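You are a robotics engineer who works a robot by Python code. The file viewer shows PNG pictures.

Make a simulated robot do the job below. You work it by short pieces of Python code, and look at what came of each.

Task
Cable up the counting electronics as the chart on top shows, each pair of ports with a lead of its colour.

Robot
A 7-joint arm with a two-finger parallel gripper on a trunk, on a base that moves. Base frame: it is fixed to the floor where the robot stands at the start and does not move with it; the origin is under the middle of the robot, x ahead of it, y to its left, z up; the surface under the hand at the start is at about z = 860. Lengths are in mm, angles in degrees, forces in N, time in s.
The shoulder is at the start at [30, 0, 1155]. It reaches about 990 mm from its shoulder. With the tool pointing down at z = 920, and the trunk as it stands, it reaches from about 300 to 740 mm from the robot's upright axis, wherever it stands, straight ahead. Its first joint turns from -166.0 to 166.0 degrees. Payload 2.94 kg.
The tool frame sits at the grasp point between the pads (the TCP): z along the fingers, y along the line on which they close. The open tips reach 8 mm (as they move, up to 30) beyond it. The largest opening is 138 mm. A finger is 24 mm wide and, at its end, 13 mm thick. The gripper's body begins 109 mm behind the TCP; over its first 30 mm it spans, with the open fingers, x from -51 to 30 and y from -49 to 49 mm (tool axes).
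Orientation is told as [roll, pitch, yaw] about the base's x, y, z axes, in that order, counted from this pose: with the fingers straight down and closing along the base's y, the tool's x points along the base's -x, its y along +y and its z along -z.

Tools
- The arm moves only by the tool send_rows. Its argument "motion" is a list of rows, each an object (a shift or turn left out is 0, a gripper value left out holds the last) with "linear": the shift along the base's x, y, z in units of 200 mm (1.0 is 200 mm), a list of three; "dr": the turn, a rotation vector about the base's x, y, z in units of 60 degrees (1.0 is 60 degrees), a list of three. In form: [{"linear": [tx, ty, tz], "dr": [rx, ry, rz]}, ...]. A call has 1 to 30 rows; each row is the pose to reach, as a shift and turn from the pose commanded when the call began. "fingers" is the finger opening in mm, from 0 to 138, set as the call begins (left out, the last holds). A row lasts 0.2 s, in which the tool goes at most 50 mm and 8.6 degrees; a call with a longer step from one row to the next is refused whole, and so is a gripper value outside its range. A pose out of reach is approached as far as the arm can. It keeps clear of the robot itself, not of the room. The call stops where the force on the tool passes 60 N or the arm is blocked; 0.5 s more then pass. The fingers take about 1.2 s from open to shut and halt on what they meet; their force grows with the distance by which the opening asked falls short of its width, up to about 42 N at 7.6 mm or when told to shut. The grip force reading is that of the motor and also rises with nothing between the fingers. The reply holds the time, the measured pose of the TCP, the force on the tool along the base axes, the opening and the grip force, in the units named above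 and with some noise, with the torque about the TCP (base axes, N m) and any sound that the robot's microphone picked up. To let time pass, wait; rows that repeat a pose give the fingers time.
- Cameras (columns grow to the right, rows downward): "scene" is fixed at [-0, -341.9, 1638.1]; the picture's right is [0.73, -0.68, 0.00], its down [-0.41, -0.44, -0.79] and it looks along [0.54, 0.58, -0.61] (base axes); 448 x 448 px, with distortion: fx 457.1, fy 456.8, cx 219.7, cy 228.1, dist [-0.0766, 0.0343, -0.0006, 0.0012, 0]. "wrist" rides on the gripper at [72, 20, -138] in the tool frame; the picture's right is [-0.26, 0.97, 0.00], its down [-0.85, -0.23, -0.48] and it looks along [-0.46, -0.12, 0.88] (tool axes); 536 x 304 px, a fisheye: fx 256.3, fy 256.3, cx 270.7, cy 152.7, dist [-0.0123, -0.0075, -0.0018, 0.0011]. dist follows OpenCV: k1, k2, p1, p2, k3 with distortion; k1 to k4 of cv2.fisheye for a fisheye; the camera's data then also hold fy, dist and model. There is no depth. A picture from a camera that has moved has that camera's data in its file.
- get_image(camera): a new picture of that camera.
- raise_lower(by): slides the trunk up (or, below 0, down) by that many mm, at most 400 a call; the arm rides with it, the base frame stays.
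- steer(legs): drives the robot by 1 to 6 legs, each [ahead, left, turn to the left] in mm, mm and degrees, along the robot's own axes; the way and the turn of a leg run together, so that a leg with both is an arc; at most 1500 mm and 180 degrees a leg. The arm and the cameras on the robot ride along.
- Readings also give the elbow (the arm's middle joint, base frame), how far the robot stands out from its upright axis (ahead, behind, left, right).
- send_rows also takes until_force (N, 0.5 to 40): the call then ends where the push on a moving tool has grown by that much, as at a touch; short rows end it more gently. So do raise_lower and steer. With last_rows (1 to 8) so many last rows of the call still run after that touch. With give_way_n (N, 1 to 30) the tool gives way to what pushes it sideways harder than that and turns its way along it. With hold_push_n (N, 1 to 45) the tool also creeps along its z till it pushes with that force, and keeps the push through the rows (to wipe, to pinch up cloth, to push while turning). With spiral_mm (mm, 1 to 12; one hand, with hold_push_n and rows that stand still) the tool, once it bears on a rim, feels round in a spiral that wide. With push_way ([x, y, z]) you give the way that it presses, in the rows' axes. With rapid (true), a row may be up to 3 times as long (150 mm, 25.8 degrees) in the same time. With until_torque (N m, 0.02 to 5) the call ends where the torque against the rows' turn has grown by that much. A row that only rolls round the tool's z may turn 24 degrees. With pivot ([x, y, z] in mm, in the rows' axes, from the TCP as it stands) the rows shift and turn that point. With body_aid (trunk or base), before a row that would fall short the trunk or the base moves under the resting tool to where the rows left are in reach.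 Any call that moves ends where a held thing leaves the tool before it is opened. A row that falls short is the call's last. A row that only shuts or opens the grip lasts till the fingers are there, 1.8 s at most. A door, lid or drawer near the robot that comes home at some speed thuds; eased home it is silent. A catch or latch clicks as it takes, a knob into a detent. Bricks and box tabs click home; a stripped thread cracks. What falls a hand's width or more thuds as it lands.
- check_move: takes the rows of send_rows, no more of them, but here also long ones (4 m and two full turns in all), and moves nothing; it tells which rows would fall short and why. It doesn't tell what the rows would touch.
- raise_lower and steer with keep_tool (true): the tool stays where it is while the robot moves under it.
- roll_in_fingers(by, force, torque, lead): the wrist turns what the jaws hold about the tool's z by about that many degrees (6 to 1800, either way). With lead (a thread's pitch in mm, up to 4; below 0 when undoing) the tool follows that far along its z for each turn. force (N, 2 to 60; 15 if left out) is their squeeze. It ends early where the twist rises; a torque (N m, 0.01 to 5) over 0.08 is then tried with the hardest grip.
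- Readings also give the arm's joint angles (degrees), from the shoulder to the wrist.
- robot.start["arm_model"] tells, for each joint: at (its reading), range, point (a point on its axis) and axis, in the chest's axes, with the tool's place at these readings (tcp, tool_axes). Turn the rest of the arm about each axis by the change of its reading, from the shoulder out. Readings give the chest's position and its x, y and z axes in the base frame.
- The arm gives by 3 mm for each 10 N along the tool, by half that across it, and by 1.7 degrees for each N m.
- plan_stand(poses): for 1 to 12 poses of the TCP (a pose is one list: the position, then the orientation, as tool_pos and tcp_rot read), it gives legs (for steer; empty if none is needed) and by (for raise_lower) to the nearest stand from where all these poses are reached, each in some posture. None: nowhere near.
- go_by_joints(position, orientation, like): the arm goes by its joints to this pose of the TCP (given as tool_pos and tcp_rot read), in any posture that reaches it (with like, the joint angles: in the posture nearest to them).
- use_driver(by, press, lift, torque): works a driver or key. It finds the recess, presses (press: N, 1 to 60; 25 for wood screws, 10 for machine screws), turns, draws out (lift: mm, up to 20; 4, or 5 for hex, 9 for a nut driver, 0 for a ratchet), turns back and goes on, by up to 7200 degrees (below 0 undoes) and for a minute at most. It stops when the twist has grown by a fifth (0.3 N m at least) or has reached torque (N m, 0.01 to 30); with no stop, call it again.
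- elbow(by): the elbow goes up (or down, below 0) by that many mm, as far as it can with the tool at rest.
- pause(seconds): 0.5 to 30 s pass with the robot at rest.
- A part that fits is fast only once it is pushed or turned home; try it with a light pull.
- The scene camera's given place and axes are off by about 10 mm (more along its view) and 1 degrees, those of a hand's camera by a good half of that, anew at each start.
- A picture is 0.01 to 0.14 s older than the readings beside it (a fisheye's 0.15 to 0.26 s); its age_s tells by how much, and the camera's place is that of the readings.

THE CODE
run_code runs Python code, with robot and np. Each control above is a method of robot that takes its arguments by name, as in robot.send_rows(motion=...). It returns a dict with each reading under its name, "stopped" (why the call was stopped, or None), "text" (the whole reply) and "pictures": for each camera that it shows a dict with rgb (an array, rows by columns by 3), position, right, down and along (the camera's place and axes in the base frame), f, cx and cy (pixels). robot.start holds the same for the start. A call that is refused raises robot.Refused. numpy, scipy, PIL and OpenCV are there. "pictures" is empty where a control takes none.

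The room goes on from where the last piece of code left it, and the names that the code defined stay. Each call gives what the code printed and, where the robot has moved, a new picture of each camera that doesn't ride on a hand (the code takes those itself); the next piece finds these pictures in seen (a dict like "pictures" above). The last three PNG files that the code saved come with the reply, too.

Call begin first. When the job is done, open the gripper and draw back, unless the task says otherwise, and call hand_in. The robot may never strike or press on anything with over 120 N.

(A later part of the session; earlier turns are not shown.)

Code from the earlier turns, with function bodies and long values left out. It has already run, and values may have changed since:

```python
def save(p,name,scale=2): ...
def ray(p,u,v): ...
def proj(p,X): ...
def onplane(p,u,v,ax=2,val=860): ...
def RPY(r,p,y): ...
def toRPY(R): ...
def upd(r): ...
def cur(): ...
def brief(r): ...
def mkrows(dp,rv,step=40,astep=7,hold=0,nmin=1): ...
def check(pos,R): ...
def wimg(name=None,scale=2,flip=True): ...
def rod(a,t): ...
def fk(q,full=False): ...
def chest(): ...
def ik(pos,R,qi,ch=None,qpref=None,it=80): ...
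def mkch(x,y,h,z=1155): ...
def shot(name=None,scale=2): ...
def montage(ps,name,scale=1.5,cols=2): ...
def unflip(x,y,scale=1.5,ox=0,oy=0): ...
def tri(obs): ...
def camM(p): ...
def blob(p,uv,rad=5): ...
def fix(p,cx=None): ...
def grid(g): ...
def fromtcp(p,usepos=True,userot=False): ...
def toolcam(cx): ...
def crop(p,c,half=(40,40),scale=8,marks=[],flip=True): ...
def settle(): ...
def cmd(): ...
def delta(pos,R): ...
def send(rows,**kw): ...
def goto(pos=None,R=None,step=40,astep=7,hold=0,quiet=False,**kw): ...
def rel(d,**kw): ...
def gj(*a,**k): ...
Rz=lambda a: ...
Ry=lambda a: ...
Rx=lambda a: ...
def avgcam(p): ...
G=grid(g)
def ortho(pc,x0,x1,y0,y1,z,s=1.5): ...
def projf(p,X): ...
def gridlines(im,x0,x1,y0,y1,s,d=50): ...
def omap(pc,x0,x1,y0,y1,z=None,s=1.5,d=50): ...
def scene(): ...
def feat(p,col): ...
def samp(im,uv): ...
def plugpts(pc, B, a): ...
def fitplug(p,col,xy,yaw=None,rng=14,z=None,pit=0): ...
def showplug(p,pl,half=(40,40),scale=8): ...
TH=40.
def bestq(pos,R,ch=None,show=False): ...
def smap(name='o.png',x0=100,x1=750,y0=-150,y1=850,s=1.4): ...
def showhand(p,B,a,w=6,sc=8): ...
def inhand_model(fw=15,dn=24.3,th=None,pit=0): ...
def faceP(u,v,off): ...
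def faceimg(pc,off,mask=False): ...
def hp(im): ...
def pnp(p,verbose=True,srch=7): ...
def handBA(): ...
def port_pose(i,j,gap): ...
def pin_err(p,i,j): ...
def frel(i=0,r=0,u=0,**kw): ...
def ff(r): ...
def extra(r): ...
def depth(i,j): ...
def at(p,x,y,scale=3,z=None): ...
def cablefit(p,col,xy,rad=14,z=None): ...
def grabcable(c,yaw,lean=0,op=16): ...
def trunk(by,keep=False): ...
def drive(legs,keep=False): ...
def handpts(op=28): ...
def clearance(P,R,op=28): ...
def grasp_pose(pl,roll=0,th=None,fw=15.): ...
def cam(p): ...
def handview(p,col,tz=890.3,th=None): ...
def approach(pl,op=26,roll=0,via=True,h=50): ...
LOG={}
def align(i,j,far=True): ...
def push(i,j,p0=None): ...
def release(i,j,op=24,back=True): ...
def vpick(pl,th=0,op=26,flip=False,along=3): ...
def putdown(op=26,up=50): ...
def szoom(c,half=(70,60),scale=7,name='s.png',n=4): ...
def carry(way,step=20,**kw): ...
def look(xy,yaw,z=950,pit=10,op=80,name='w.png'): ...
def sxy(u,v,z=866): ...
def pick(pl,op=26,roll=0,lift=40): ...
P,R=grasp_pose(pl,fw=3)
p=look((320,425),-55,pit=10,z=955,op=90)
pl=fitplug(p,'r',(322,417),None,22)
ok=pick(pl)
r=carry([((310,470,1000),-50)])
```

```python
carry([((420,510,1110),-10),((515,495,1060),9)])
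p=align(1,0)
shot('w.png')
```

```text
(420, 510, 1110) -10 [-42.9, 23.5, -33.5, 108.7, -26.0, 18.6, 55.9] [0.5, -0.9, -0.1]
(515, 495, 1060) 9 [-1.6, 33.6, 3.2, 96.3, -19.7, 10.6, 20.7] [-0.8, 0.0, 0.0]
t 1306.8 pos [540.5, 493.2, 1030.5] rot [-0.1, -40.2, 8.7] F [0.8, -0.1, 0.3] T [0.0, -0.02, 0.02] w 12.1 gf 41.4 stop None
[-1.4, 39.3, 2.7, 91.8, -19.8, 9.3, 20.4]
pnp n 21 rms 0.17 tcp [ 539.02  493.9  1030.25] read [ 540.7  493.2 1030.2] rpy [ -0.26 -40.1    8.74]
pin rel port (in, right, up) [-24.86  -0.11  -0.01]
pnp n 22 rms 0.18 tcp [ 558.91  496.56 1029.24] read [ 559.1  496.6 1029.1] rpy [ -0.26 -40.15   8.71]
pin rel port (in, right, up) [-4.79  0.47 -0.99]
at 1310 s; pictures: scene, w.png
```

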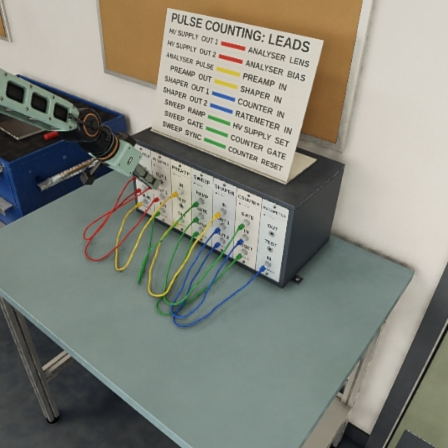

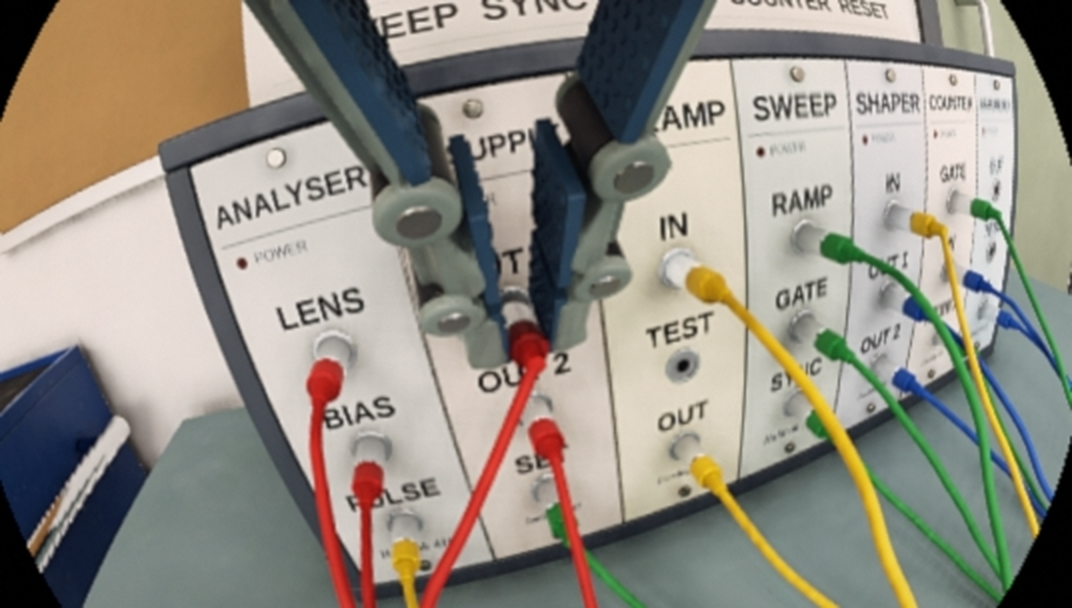

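```python
if push(1,0,p): release(1,0)
shot('w.png')
```

```text
stage1 [-4.95  1.96  0.94] 3.14 []
stage2 [-4.05  1.01  0.08] 9.8 ['heard: snap', "stopped in row 10: the force on the tool changed by as much as was asked; the commanded pose now lies on the row's line, as far along as the tool got"] []
pull test [ 2.05  1.72 -2.89] 9.79 []
at 1322 s; pictures: scene, b.png, w.png
```

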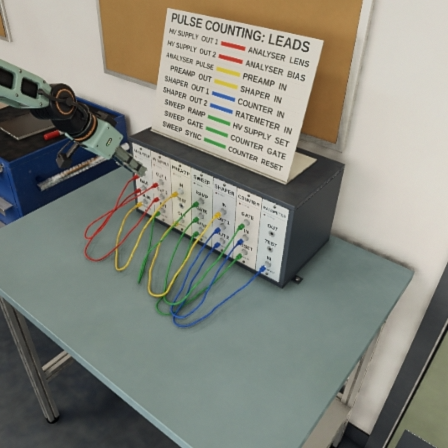

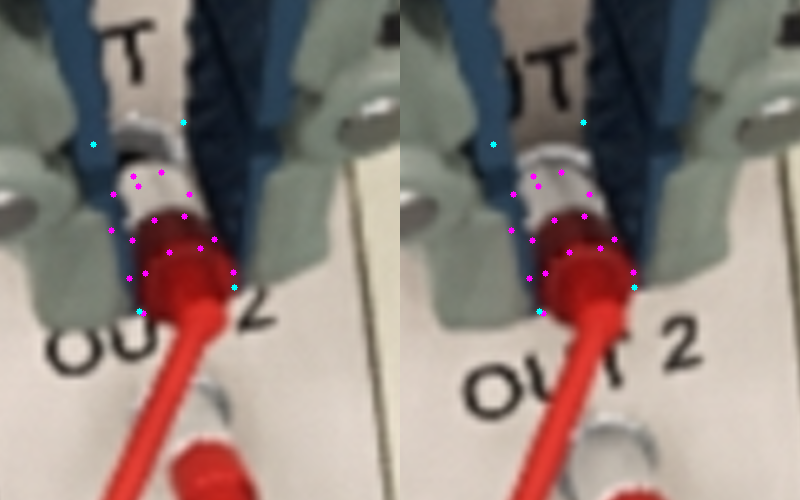

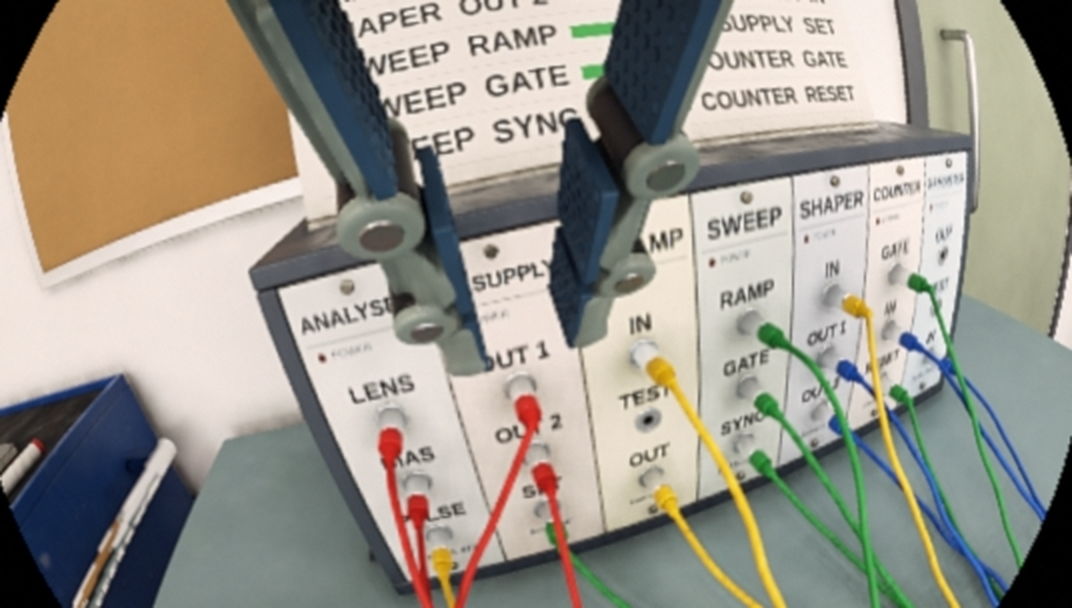

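```python
print(LOG)
r=goto((470,480,1110),RPY(0,-40,9),step=20,fingers=100)
r=goto((430,370,1110),RPY(0,-40,9),step=20,fingers=130)
p=shot('w.png')
```

```text
{(3, 2): {'snap': True, 'depth': 10.94, 'col': 'g', 'pull': (np.float64(2.5), 10.91)}, (6, 2): {'snap': True, 'depth': 11.07, 'col': 'b', 'pull': (np.float64(3.1), 10.97)}, (4, 2): {'snap': True, 'depth': 11.29, 'col': 'b', 'pull': (np.float64(4.5), 11.27)}, (1, 2): {'snap': True, 'depth': 11.85, 'col': 'g', 'pull': (np.float64(3.8), 11.74)}, (5, 1): {'snap': True, 'depth': 11.03, 'col': 'b', 'pull': (np.float64(4.7), 11.08)}, (4, 1): {'snap': True, 'depth': 11.1, 'col': 'b', 'pull': (np.float64(3.2), 11.12)}, (3, 1): {'snap': True, 'depth': 13.43, 'col': 'g', 'pull': (np.float64(2.2), 13.43)}, (5, 0): {'snap': True, 'depth': 10.83, 'col': 'g', 'pull': (np.float64(2.6), 10.76)}, (2, 2): {'snap': True, 'depth': 11.5, 'col': 'y', 'pull': (np.float64(2.5), 11.54)}, (4, 0): {'snap': True, 'depth': 11.82, 'col': 'y', 'pull': (np.float64(2.7), 11.86)}, (3, 0): {'snap': True, 'depth': 10.87, 'col': 'g', 'pull': (np.float64(1.9), 10.88)}, (0, 2): {'snap': True, 'depth': 11.43, 'col': 'y', 'pull': (np.float64(2.5), 11.46)}, (2, 0): {'snap': True, 'depth': 11.32, 'col': 'y', 'pull': (np.float64(2.1), 11.34)}, (0, 1): {'snap': True, 'depth': 11.99, 'col': 'r', 'pull': (np.float64(2.2), 11.8)}, (1, 1): {'snap': True, 'depth': 11.42, 'col': 'r', 'pull': (np.float64(2.7), 11.36)}, (0, 0): {'snap': True, 'depth': 10.29, 'col': 'r', 'pull': (np.float64(2.1), 10.36)}, (1, 0): {'snap': True, 'depth': 9.8, 'col': 'r', 'pull': (np.float64(2.1), 9.79)}}
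t 1322.9 pos [473.4, 482.9, 1111.7] rot [-0.1, -41.0, 9.2] F [-0.2, 0.5, -0.5] T [-0.02, -0.03, -0.01] w 100.1 gf 0.0 stop None
t 1324.5 pos [432.3, 373.0, 1112.1] rot [-0.1, -40.9, 9.6] F [0.1, 0.5, 0.1] T [-0.03, 0.03, -0.03] w 129.9 gf 0.1 stop None
at 1325 s; pictures: scene, w.png
```

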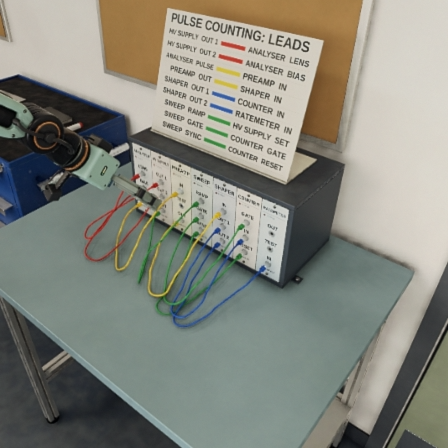

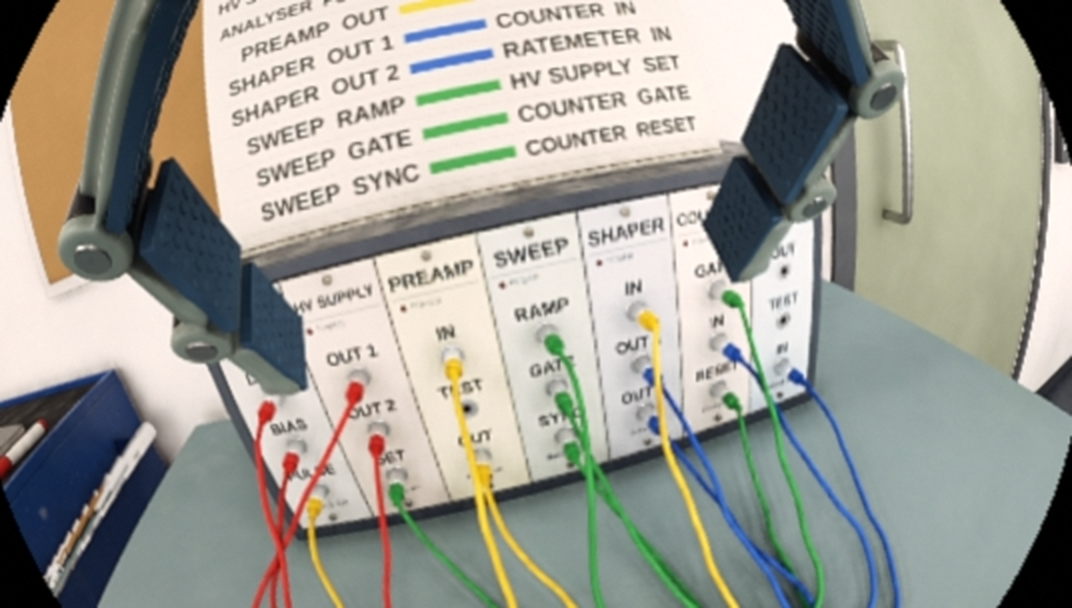

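```python
print(G[0,0],G[6,0],G[0,2],G[6,2])
print(robot.pause(seconds=0.5)['text'])
```

```text
[ 593.97  570.96 1006.03] [ 659.36  166.82 1006.03] [593.97 570.96 915.69] [659.36 166.82 915.69]
t: 1325.5
tool_pos: [432.0, 372.6, 1112.3]
tcp_rot: [-0.1, -40.9, 9.6]
wrist_force: [0.3, -0.7, -0.4]
mean force: [-0.11, -0.09, -0.18]
torque: [0.01, 0.01, 0.01]
gripper_width: 129.9
grasp_force: 0.1
joint angles: [37.6, 18.9, 31.5, 114.4, -8.7, 9.2, -4.8]
elbow: [-29.1, 306.2, 1514.5]
trunk travel left (down, up): [-406.0, 48.0]
robot x, y, heading: [-194.3, 358.4, 7.9]
stands out: [642.0, 283.0, 283.0, 283.0]
chest position: [-194.6, 359.8, 1185.8]
chest axes: [[0.9909, 0.1345, 0.0], [-0.1345, 0.9909, 0.0], [0.0, 0.0, 1.0]]
stops so far: 3
at 1325 s; pictures: scene
```

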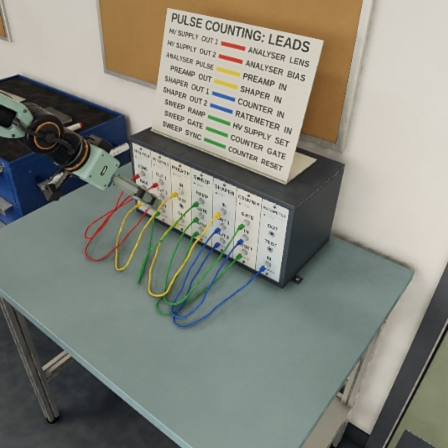

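```python
P=np.array([440,370,1075.]); R=RPY(0,-10,9)
print(clearance(P,R,130).min())
r=goto(P,R,step=20); print(r['joint angles'])
p=shot('w.png',2.5)
szoom((180,240),half=(110,100),scale=5,name='s.png',n=6)
```

```text
153.0
t 1326.9 pos [441.3, 372.4, 1076.4] rot [0.3, -10.4, 9.2] F [0.2, 0.0, 0.4] T [-0.02, -0.02, -0.01] w 129.9 gf 0.1 stop None
[23.1, 35.5, 23.0, 82.1, -14.3, 55.0, 0.5]
Traceback (most recent call last):
  File "code121", line 4, in <module>
    p=shot('w.png',2.5)
  File "code8", line 5, in shot
    upd(robot.pause(seconds=0.5)); return wimg(name,scale)
                                          ~~~~^^^^^^^^^^^^
  File "code3", line 43, in wimg
    im.resize((im.width*scale,im.height*scale),Image.LANCZOS).save(name)
    ~~~~~~~~~^^^^^^^^^^^^^^^^^^^^^^^^^^^^^^^^^^^^^^^^^^^^^^^^
TypeError: 'float' object cannot be interpreted as an integer
at 1327 s; pictures: scene
```

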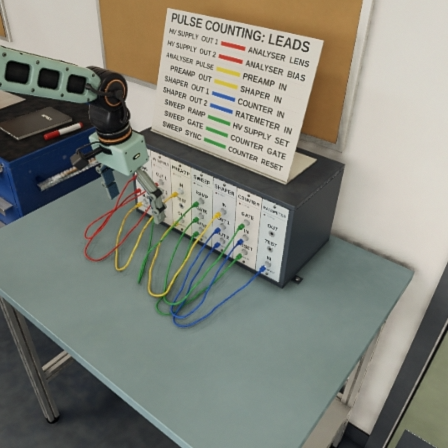

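```python
p=shot('w.png',3)
P=np.array([380,365,1060.]); R=RPY(0,0,9)
print(clearance(P,R,130).min())
r=goto(P,R,step=20); print(r['joint angles'])
p=shot('w2.png',3)
```

```text
174.0
t 1329.1 pos [381.3, 365.0, 1061.6] rot [0.3, -0.7, 9.1] F [-0.8, 0.1, 0.0] T [-0.01, 0.0, -0.02] w 129.9 gf 0.1 stop None
[23.3, 33.7, 22.2, 86.7, -13.3, 61.5, 0.4]
at 1330 s; pictures: scene, w.png, w2.png
```

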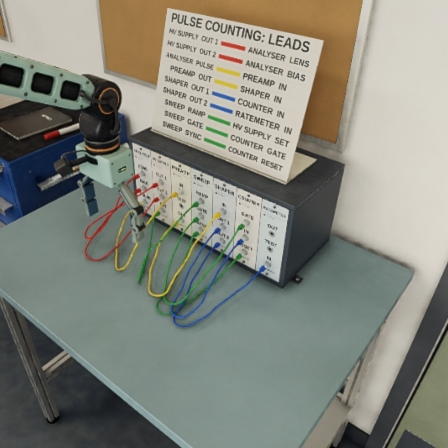

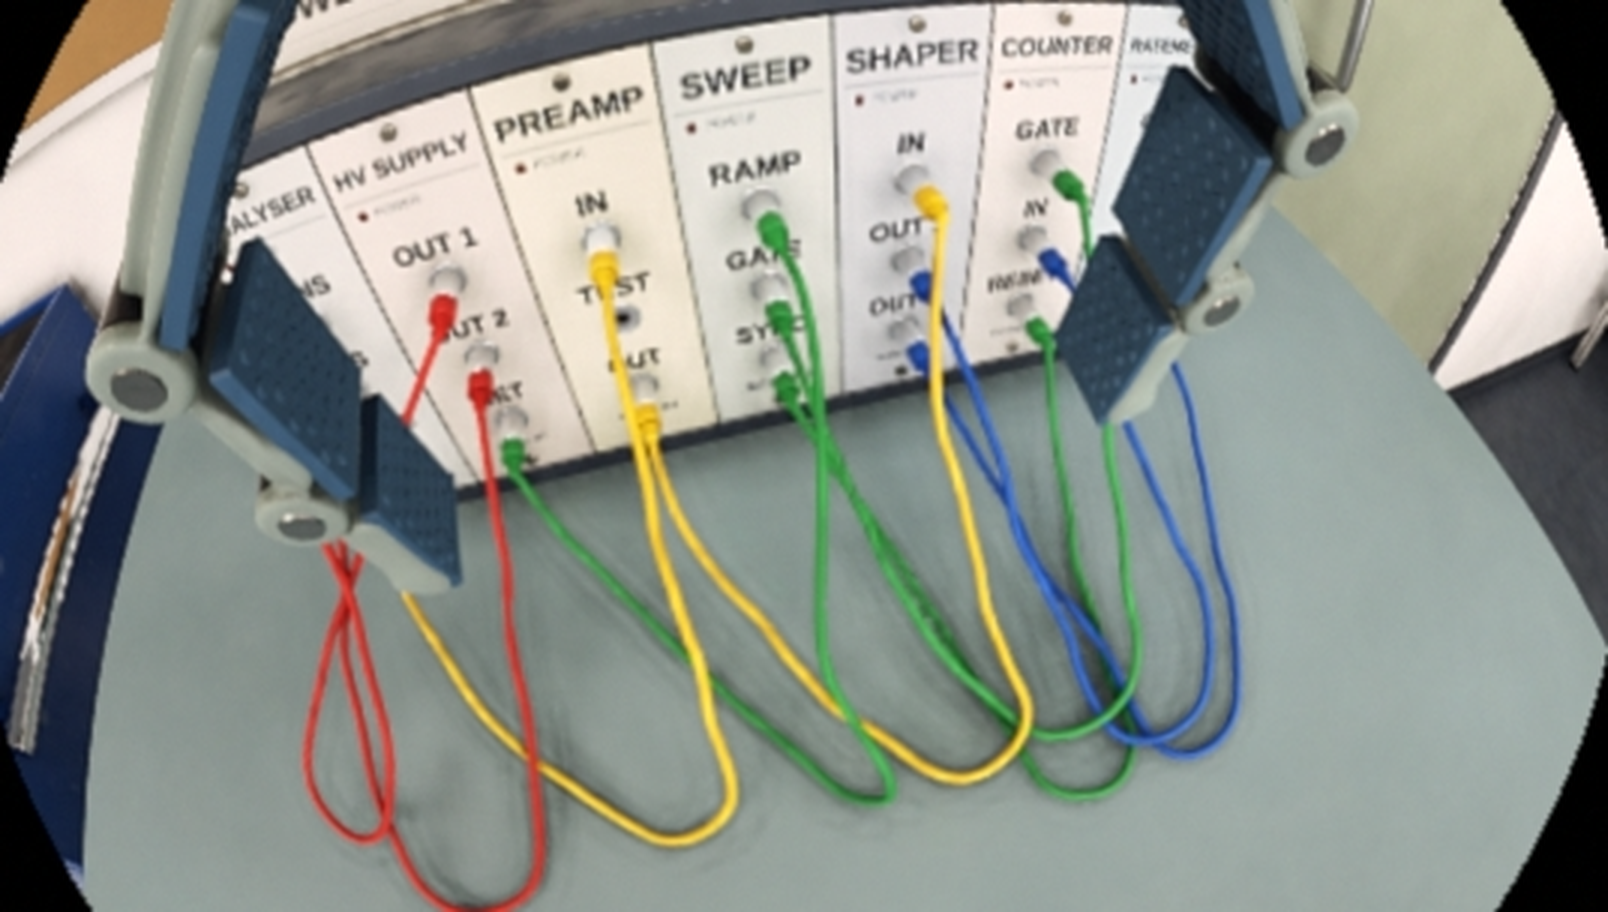

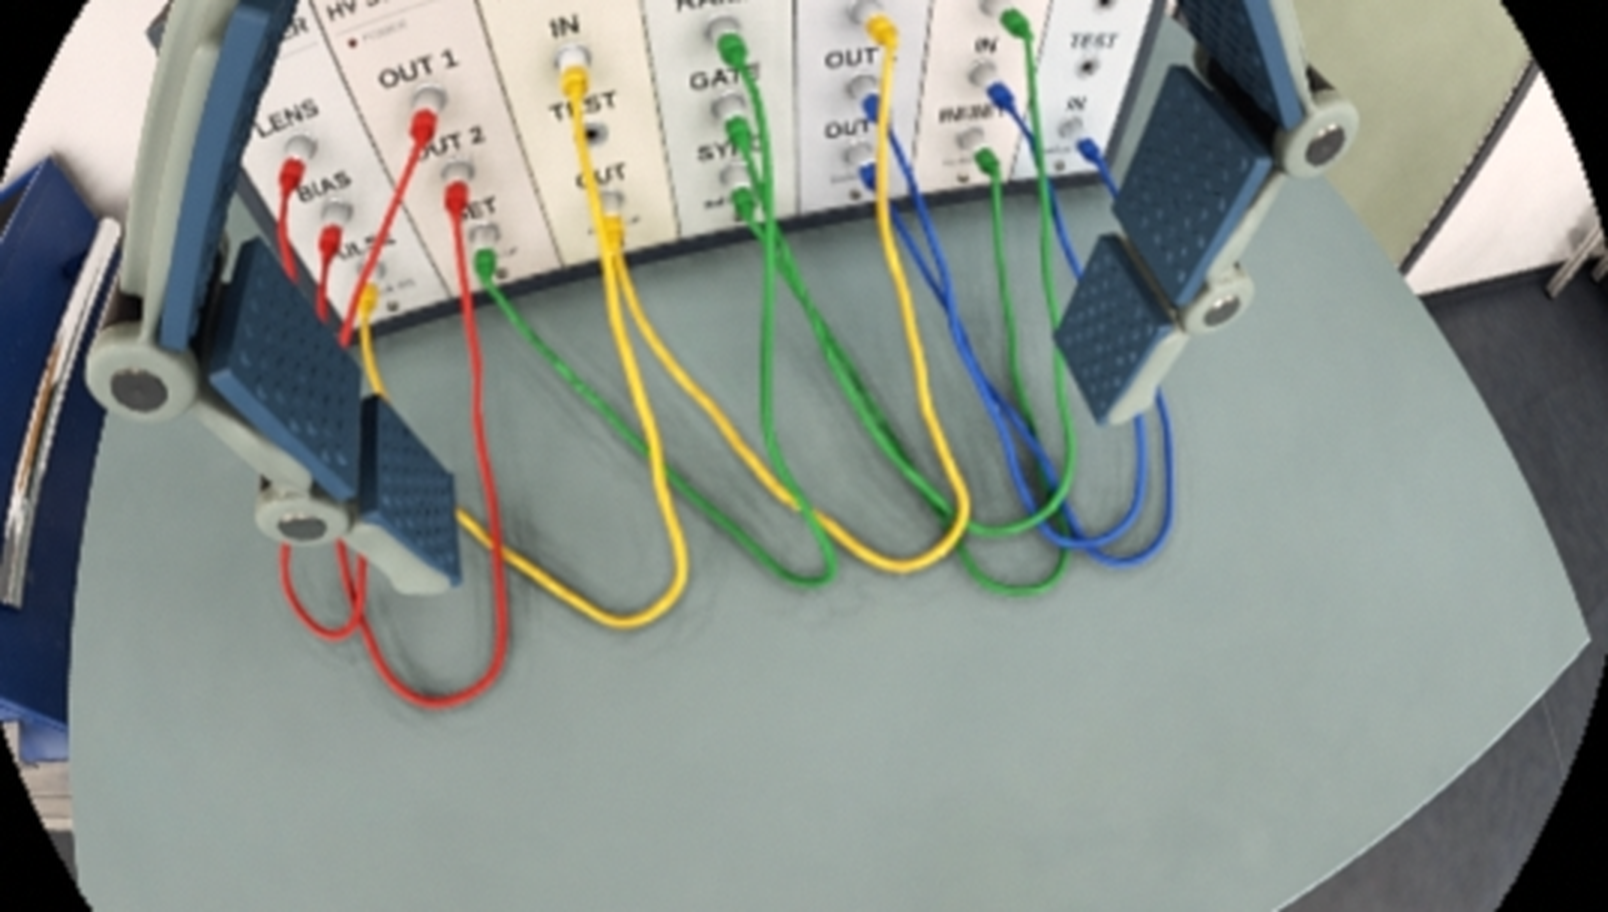

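```python
P=np.array([300,420,1070.]); R=RPY(0,0,9)
print(clearance(P,R,130).min())
r=goto(P,R,step=20); print(r['joint angles'], r['stopped'])
robot.pause(seconds=3)
szoom((185,235),half=(110,100),scale=5,name='s.png',n=6)
szoom((240,95),half=(95,90),scale=5,name='s2.png',n=6)
p=shot('w.png',3)
```

```text
244.0
t 1331.0 pos [301.7, 421.1, 1069.0] rot [0.2, -0.9, 9.2] F [0.7, -0.5, -0.5] T [-0.02, -0.02, 0.0] w 129.9 gf 0.1 stop None
[20.5, 21.9, 24.3, 104.0, -10.5, 55.5, 6.7] None
at 1334 s; pictures: scene, s.png, s2.png, w.png
```

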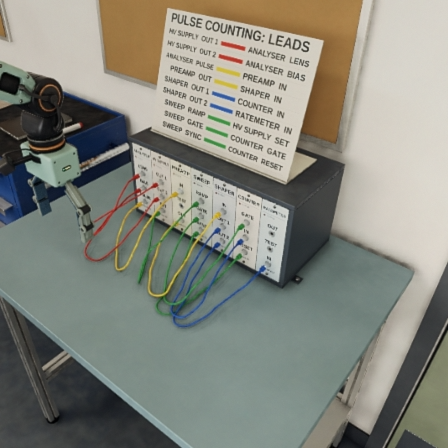

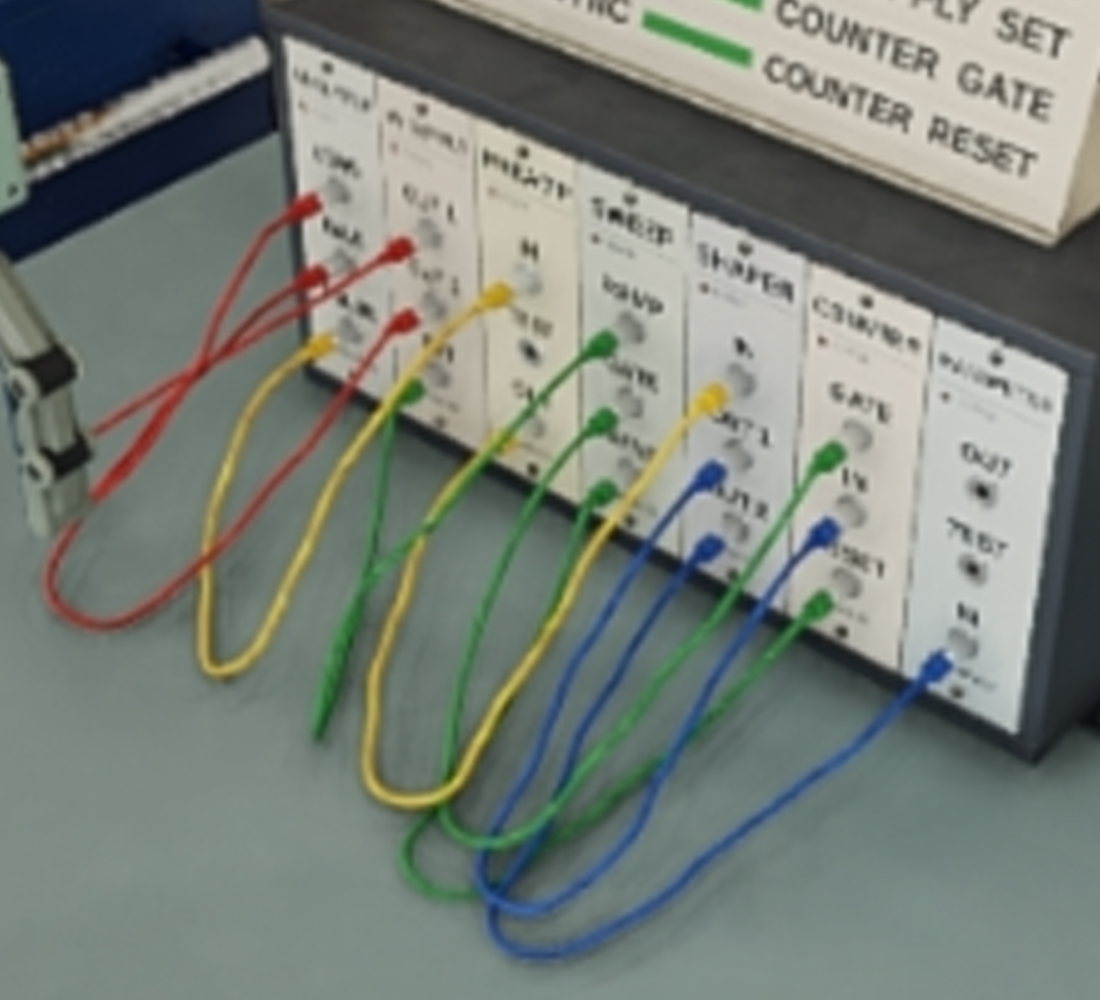

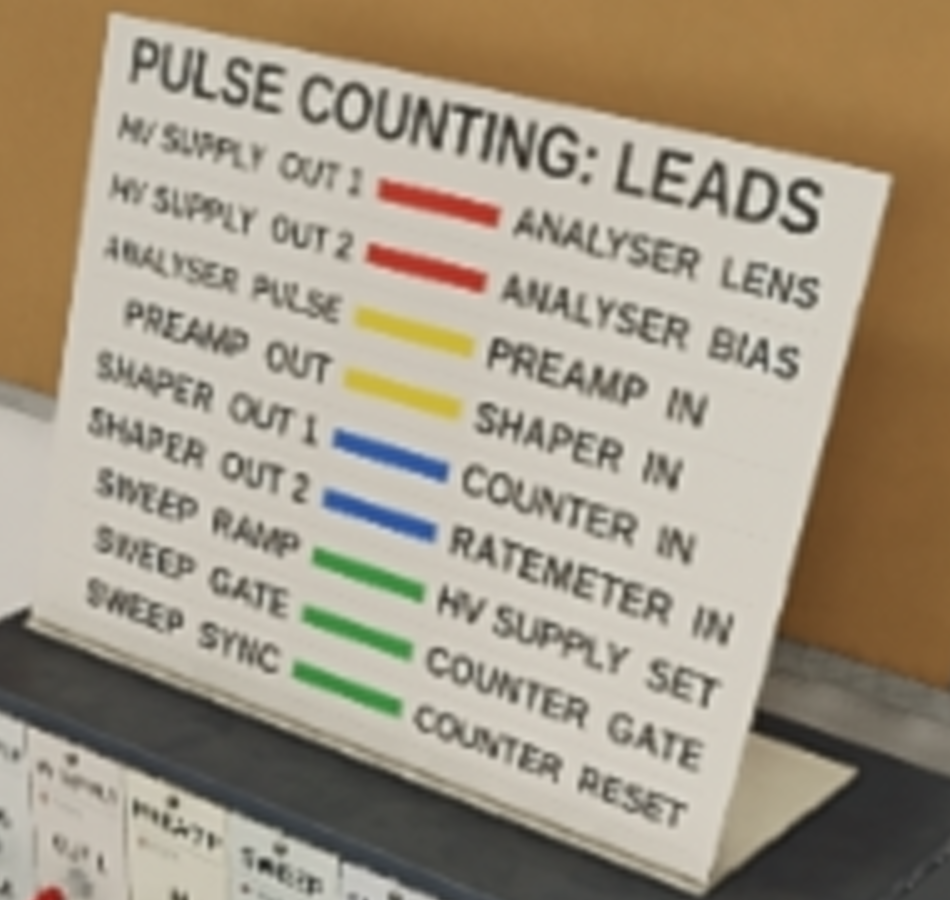

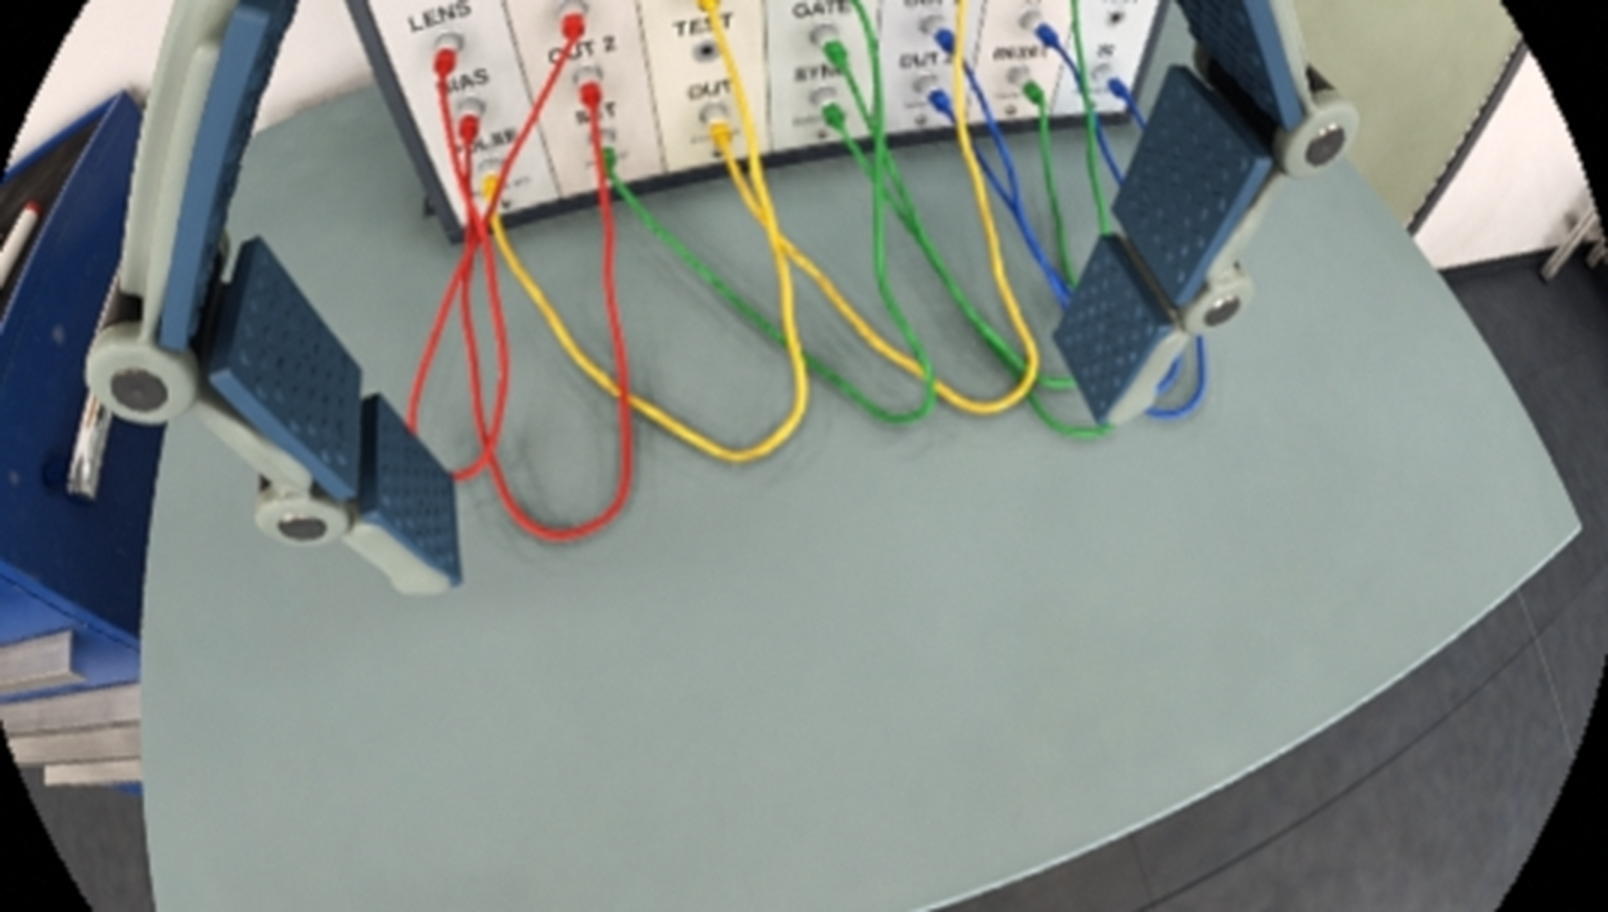

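Request:
hand_in()

```text
Handed in.
```

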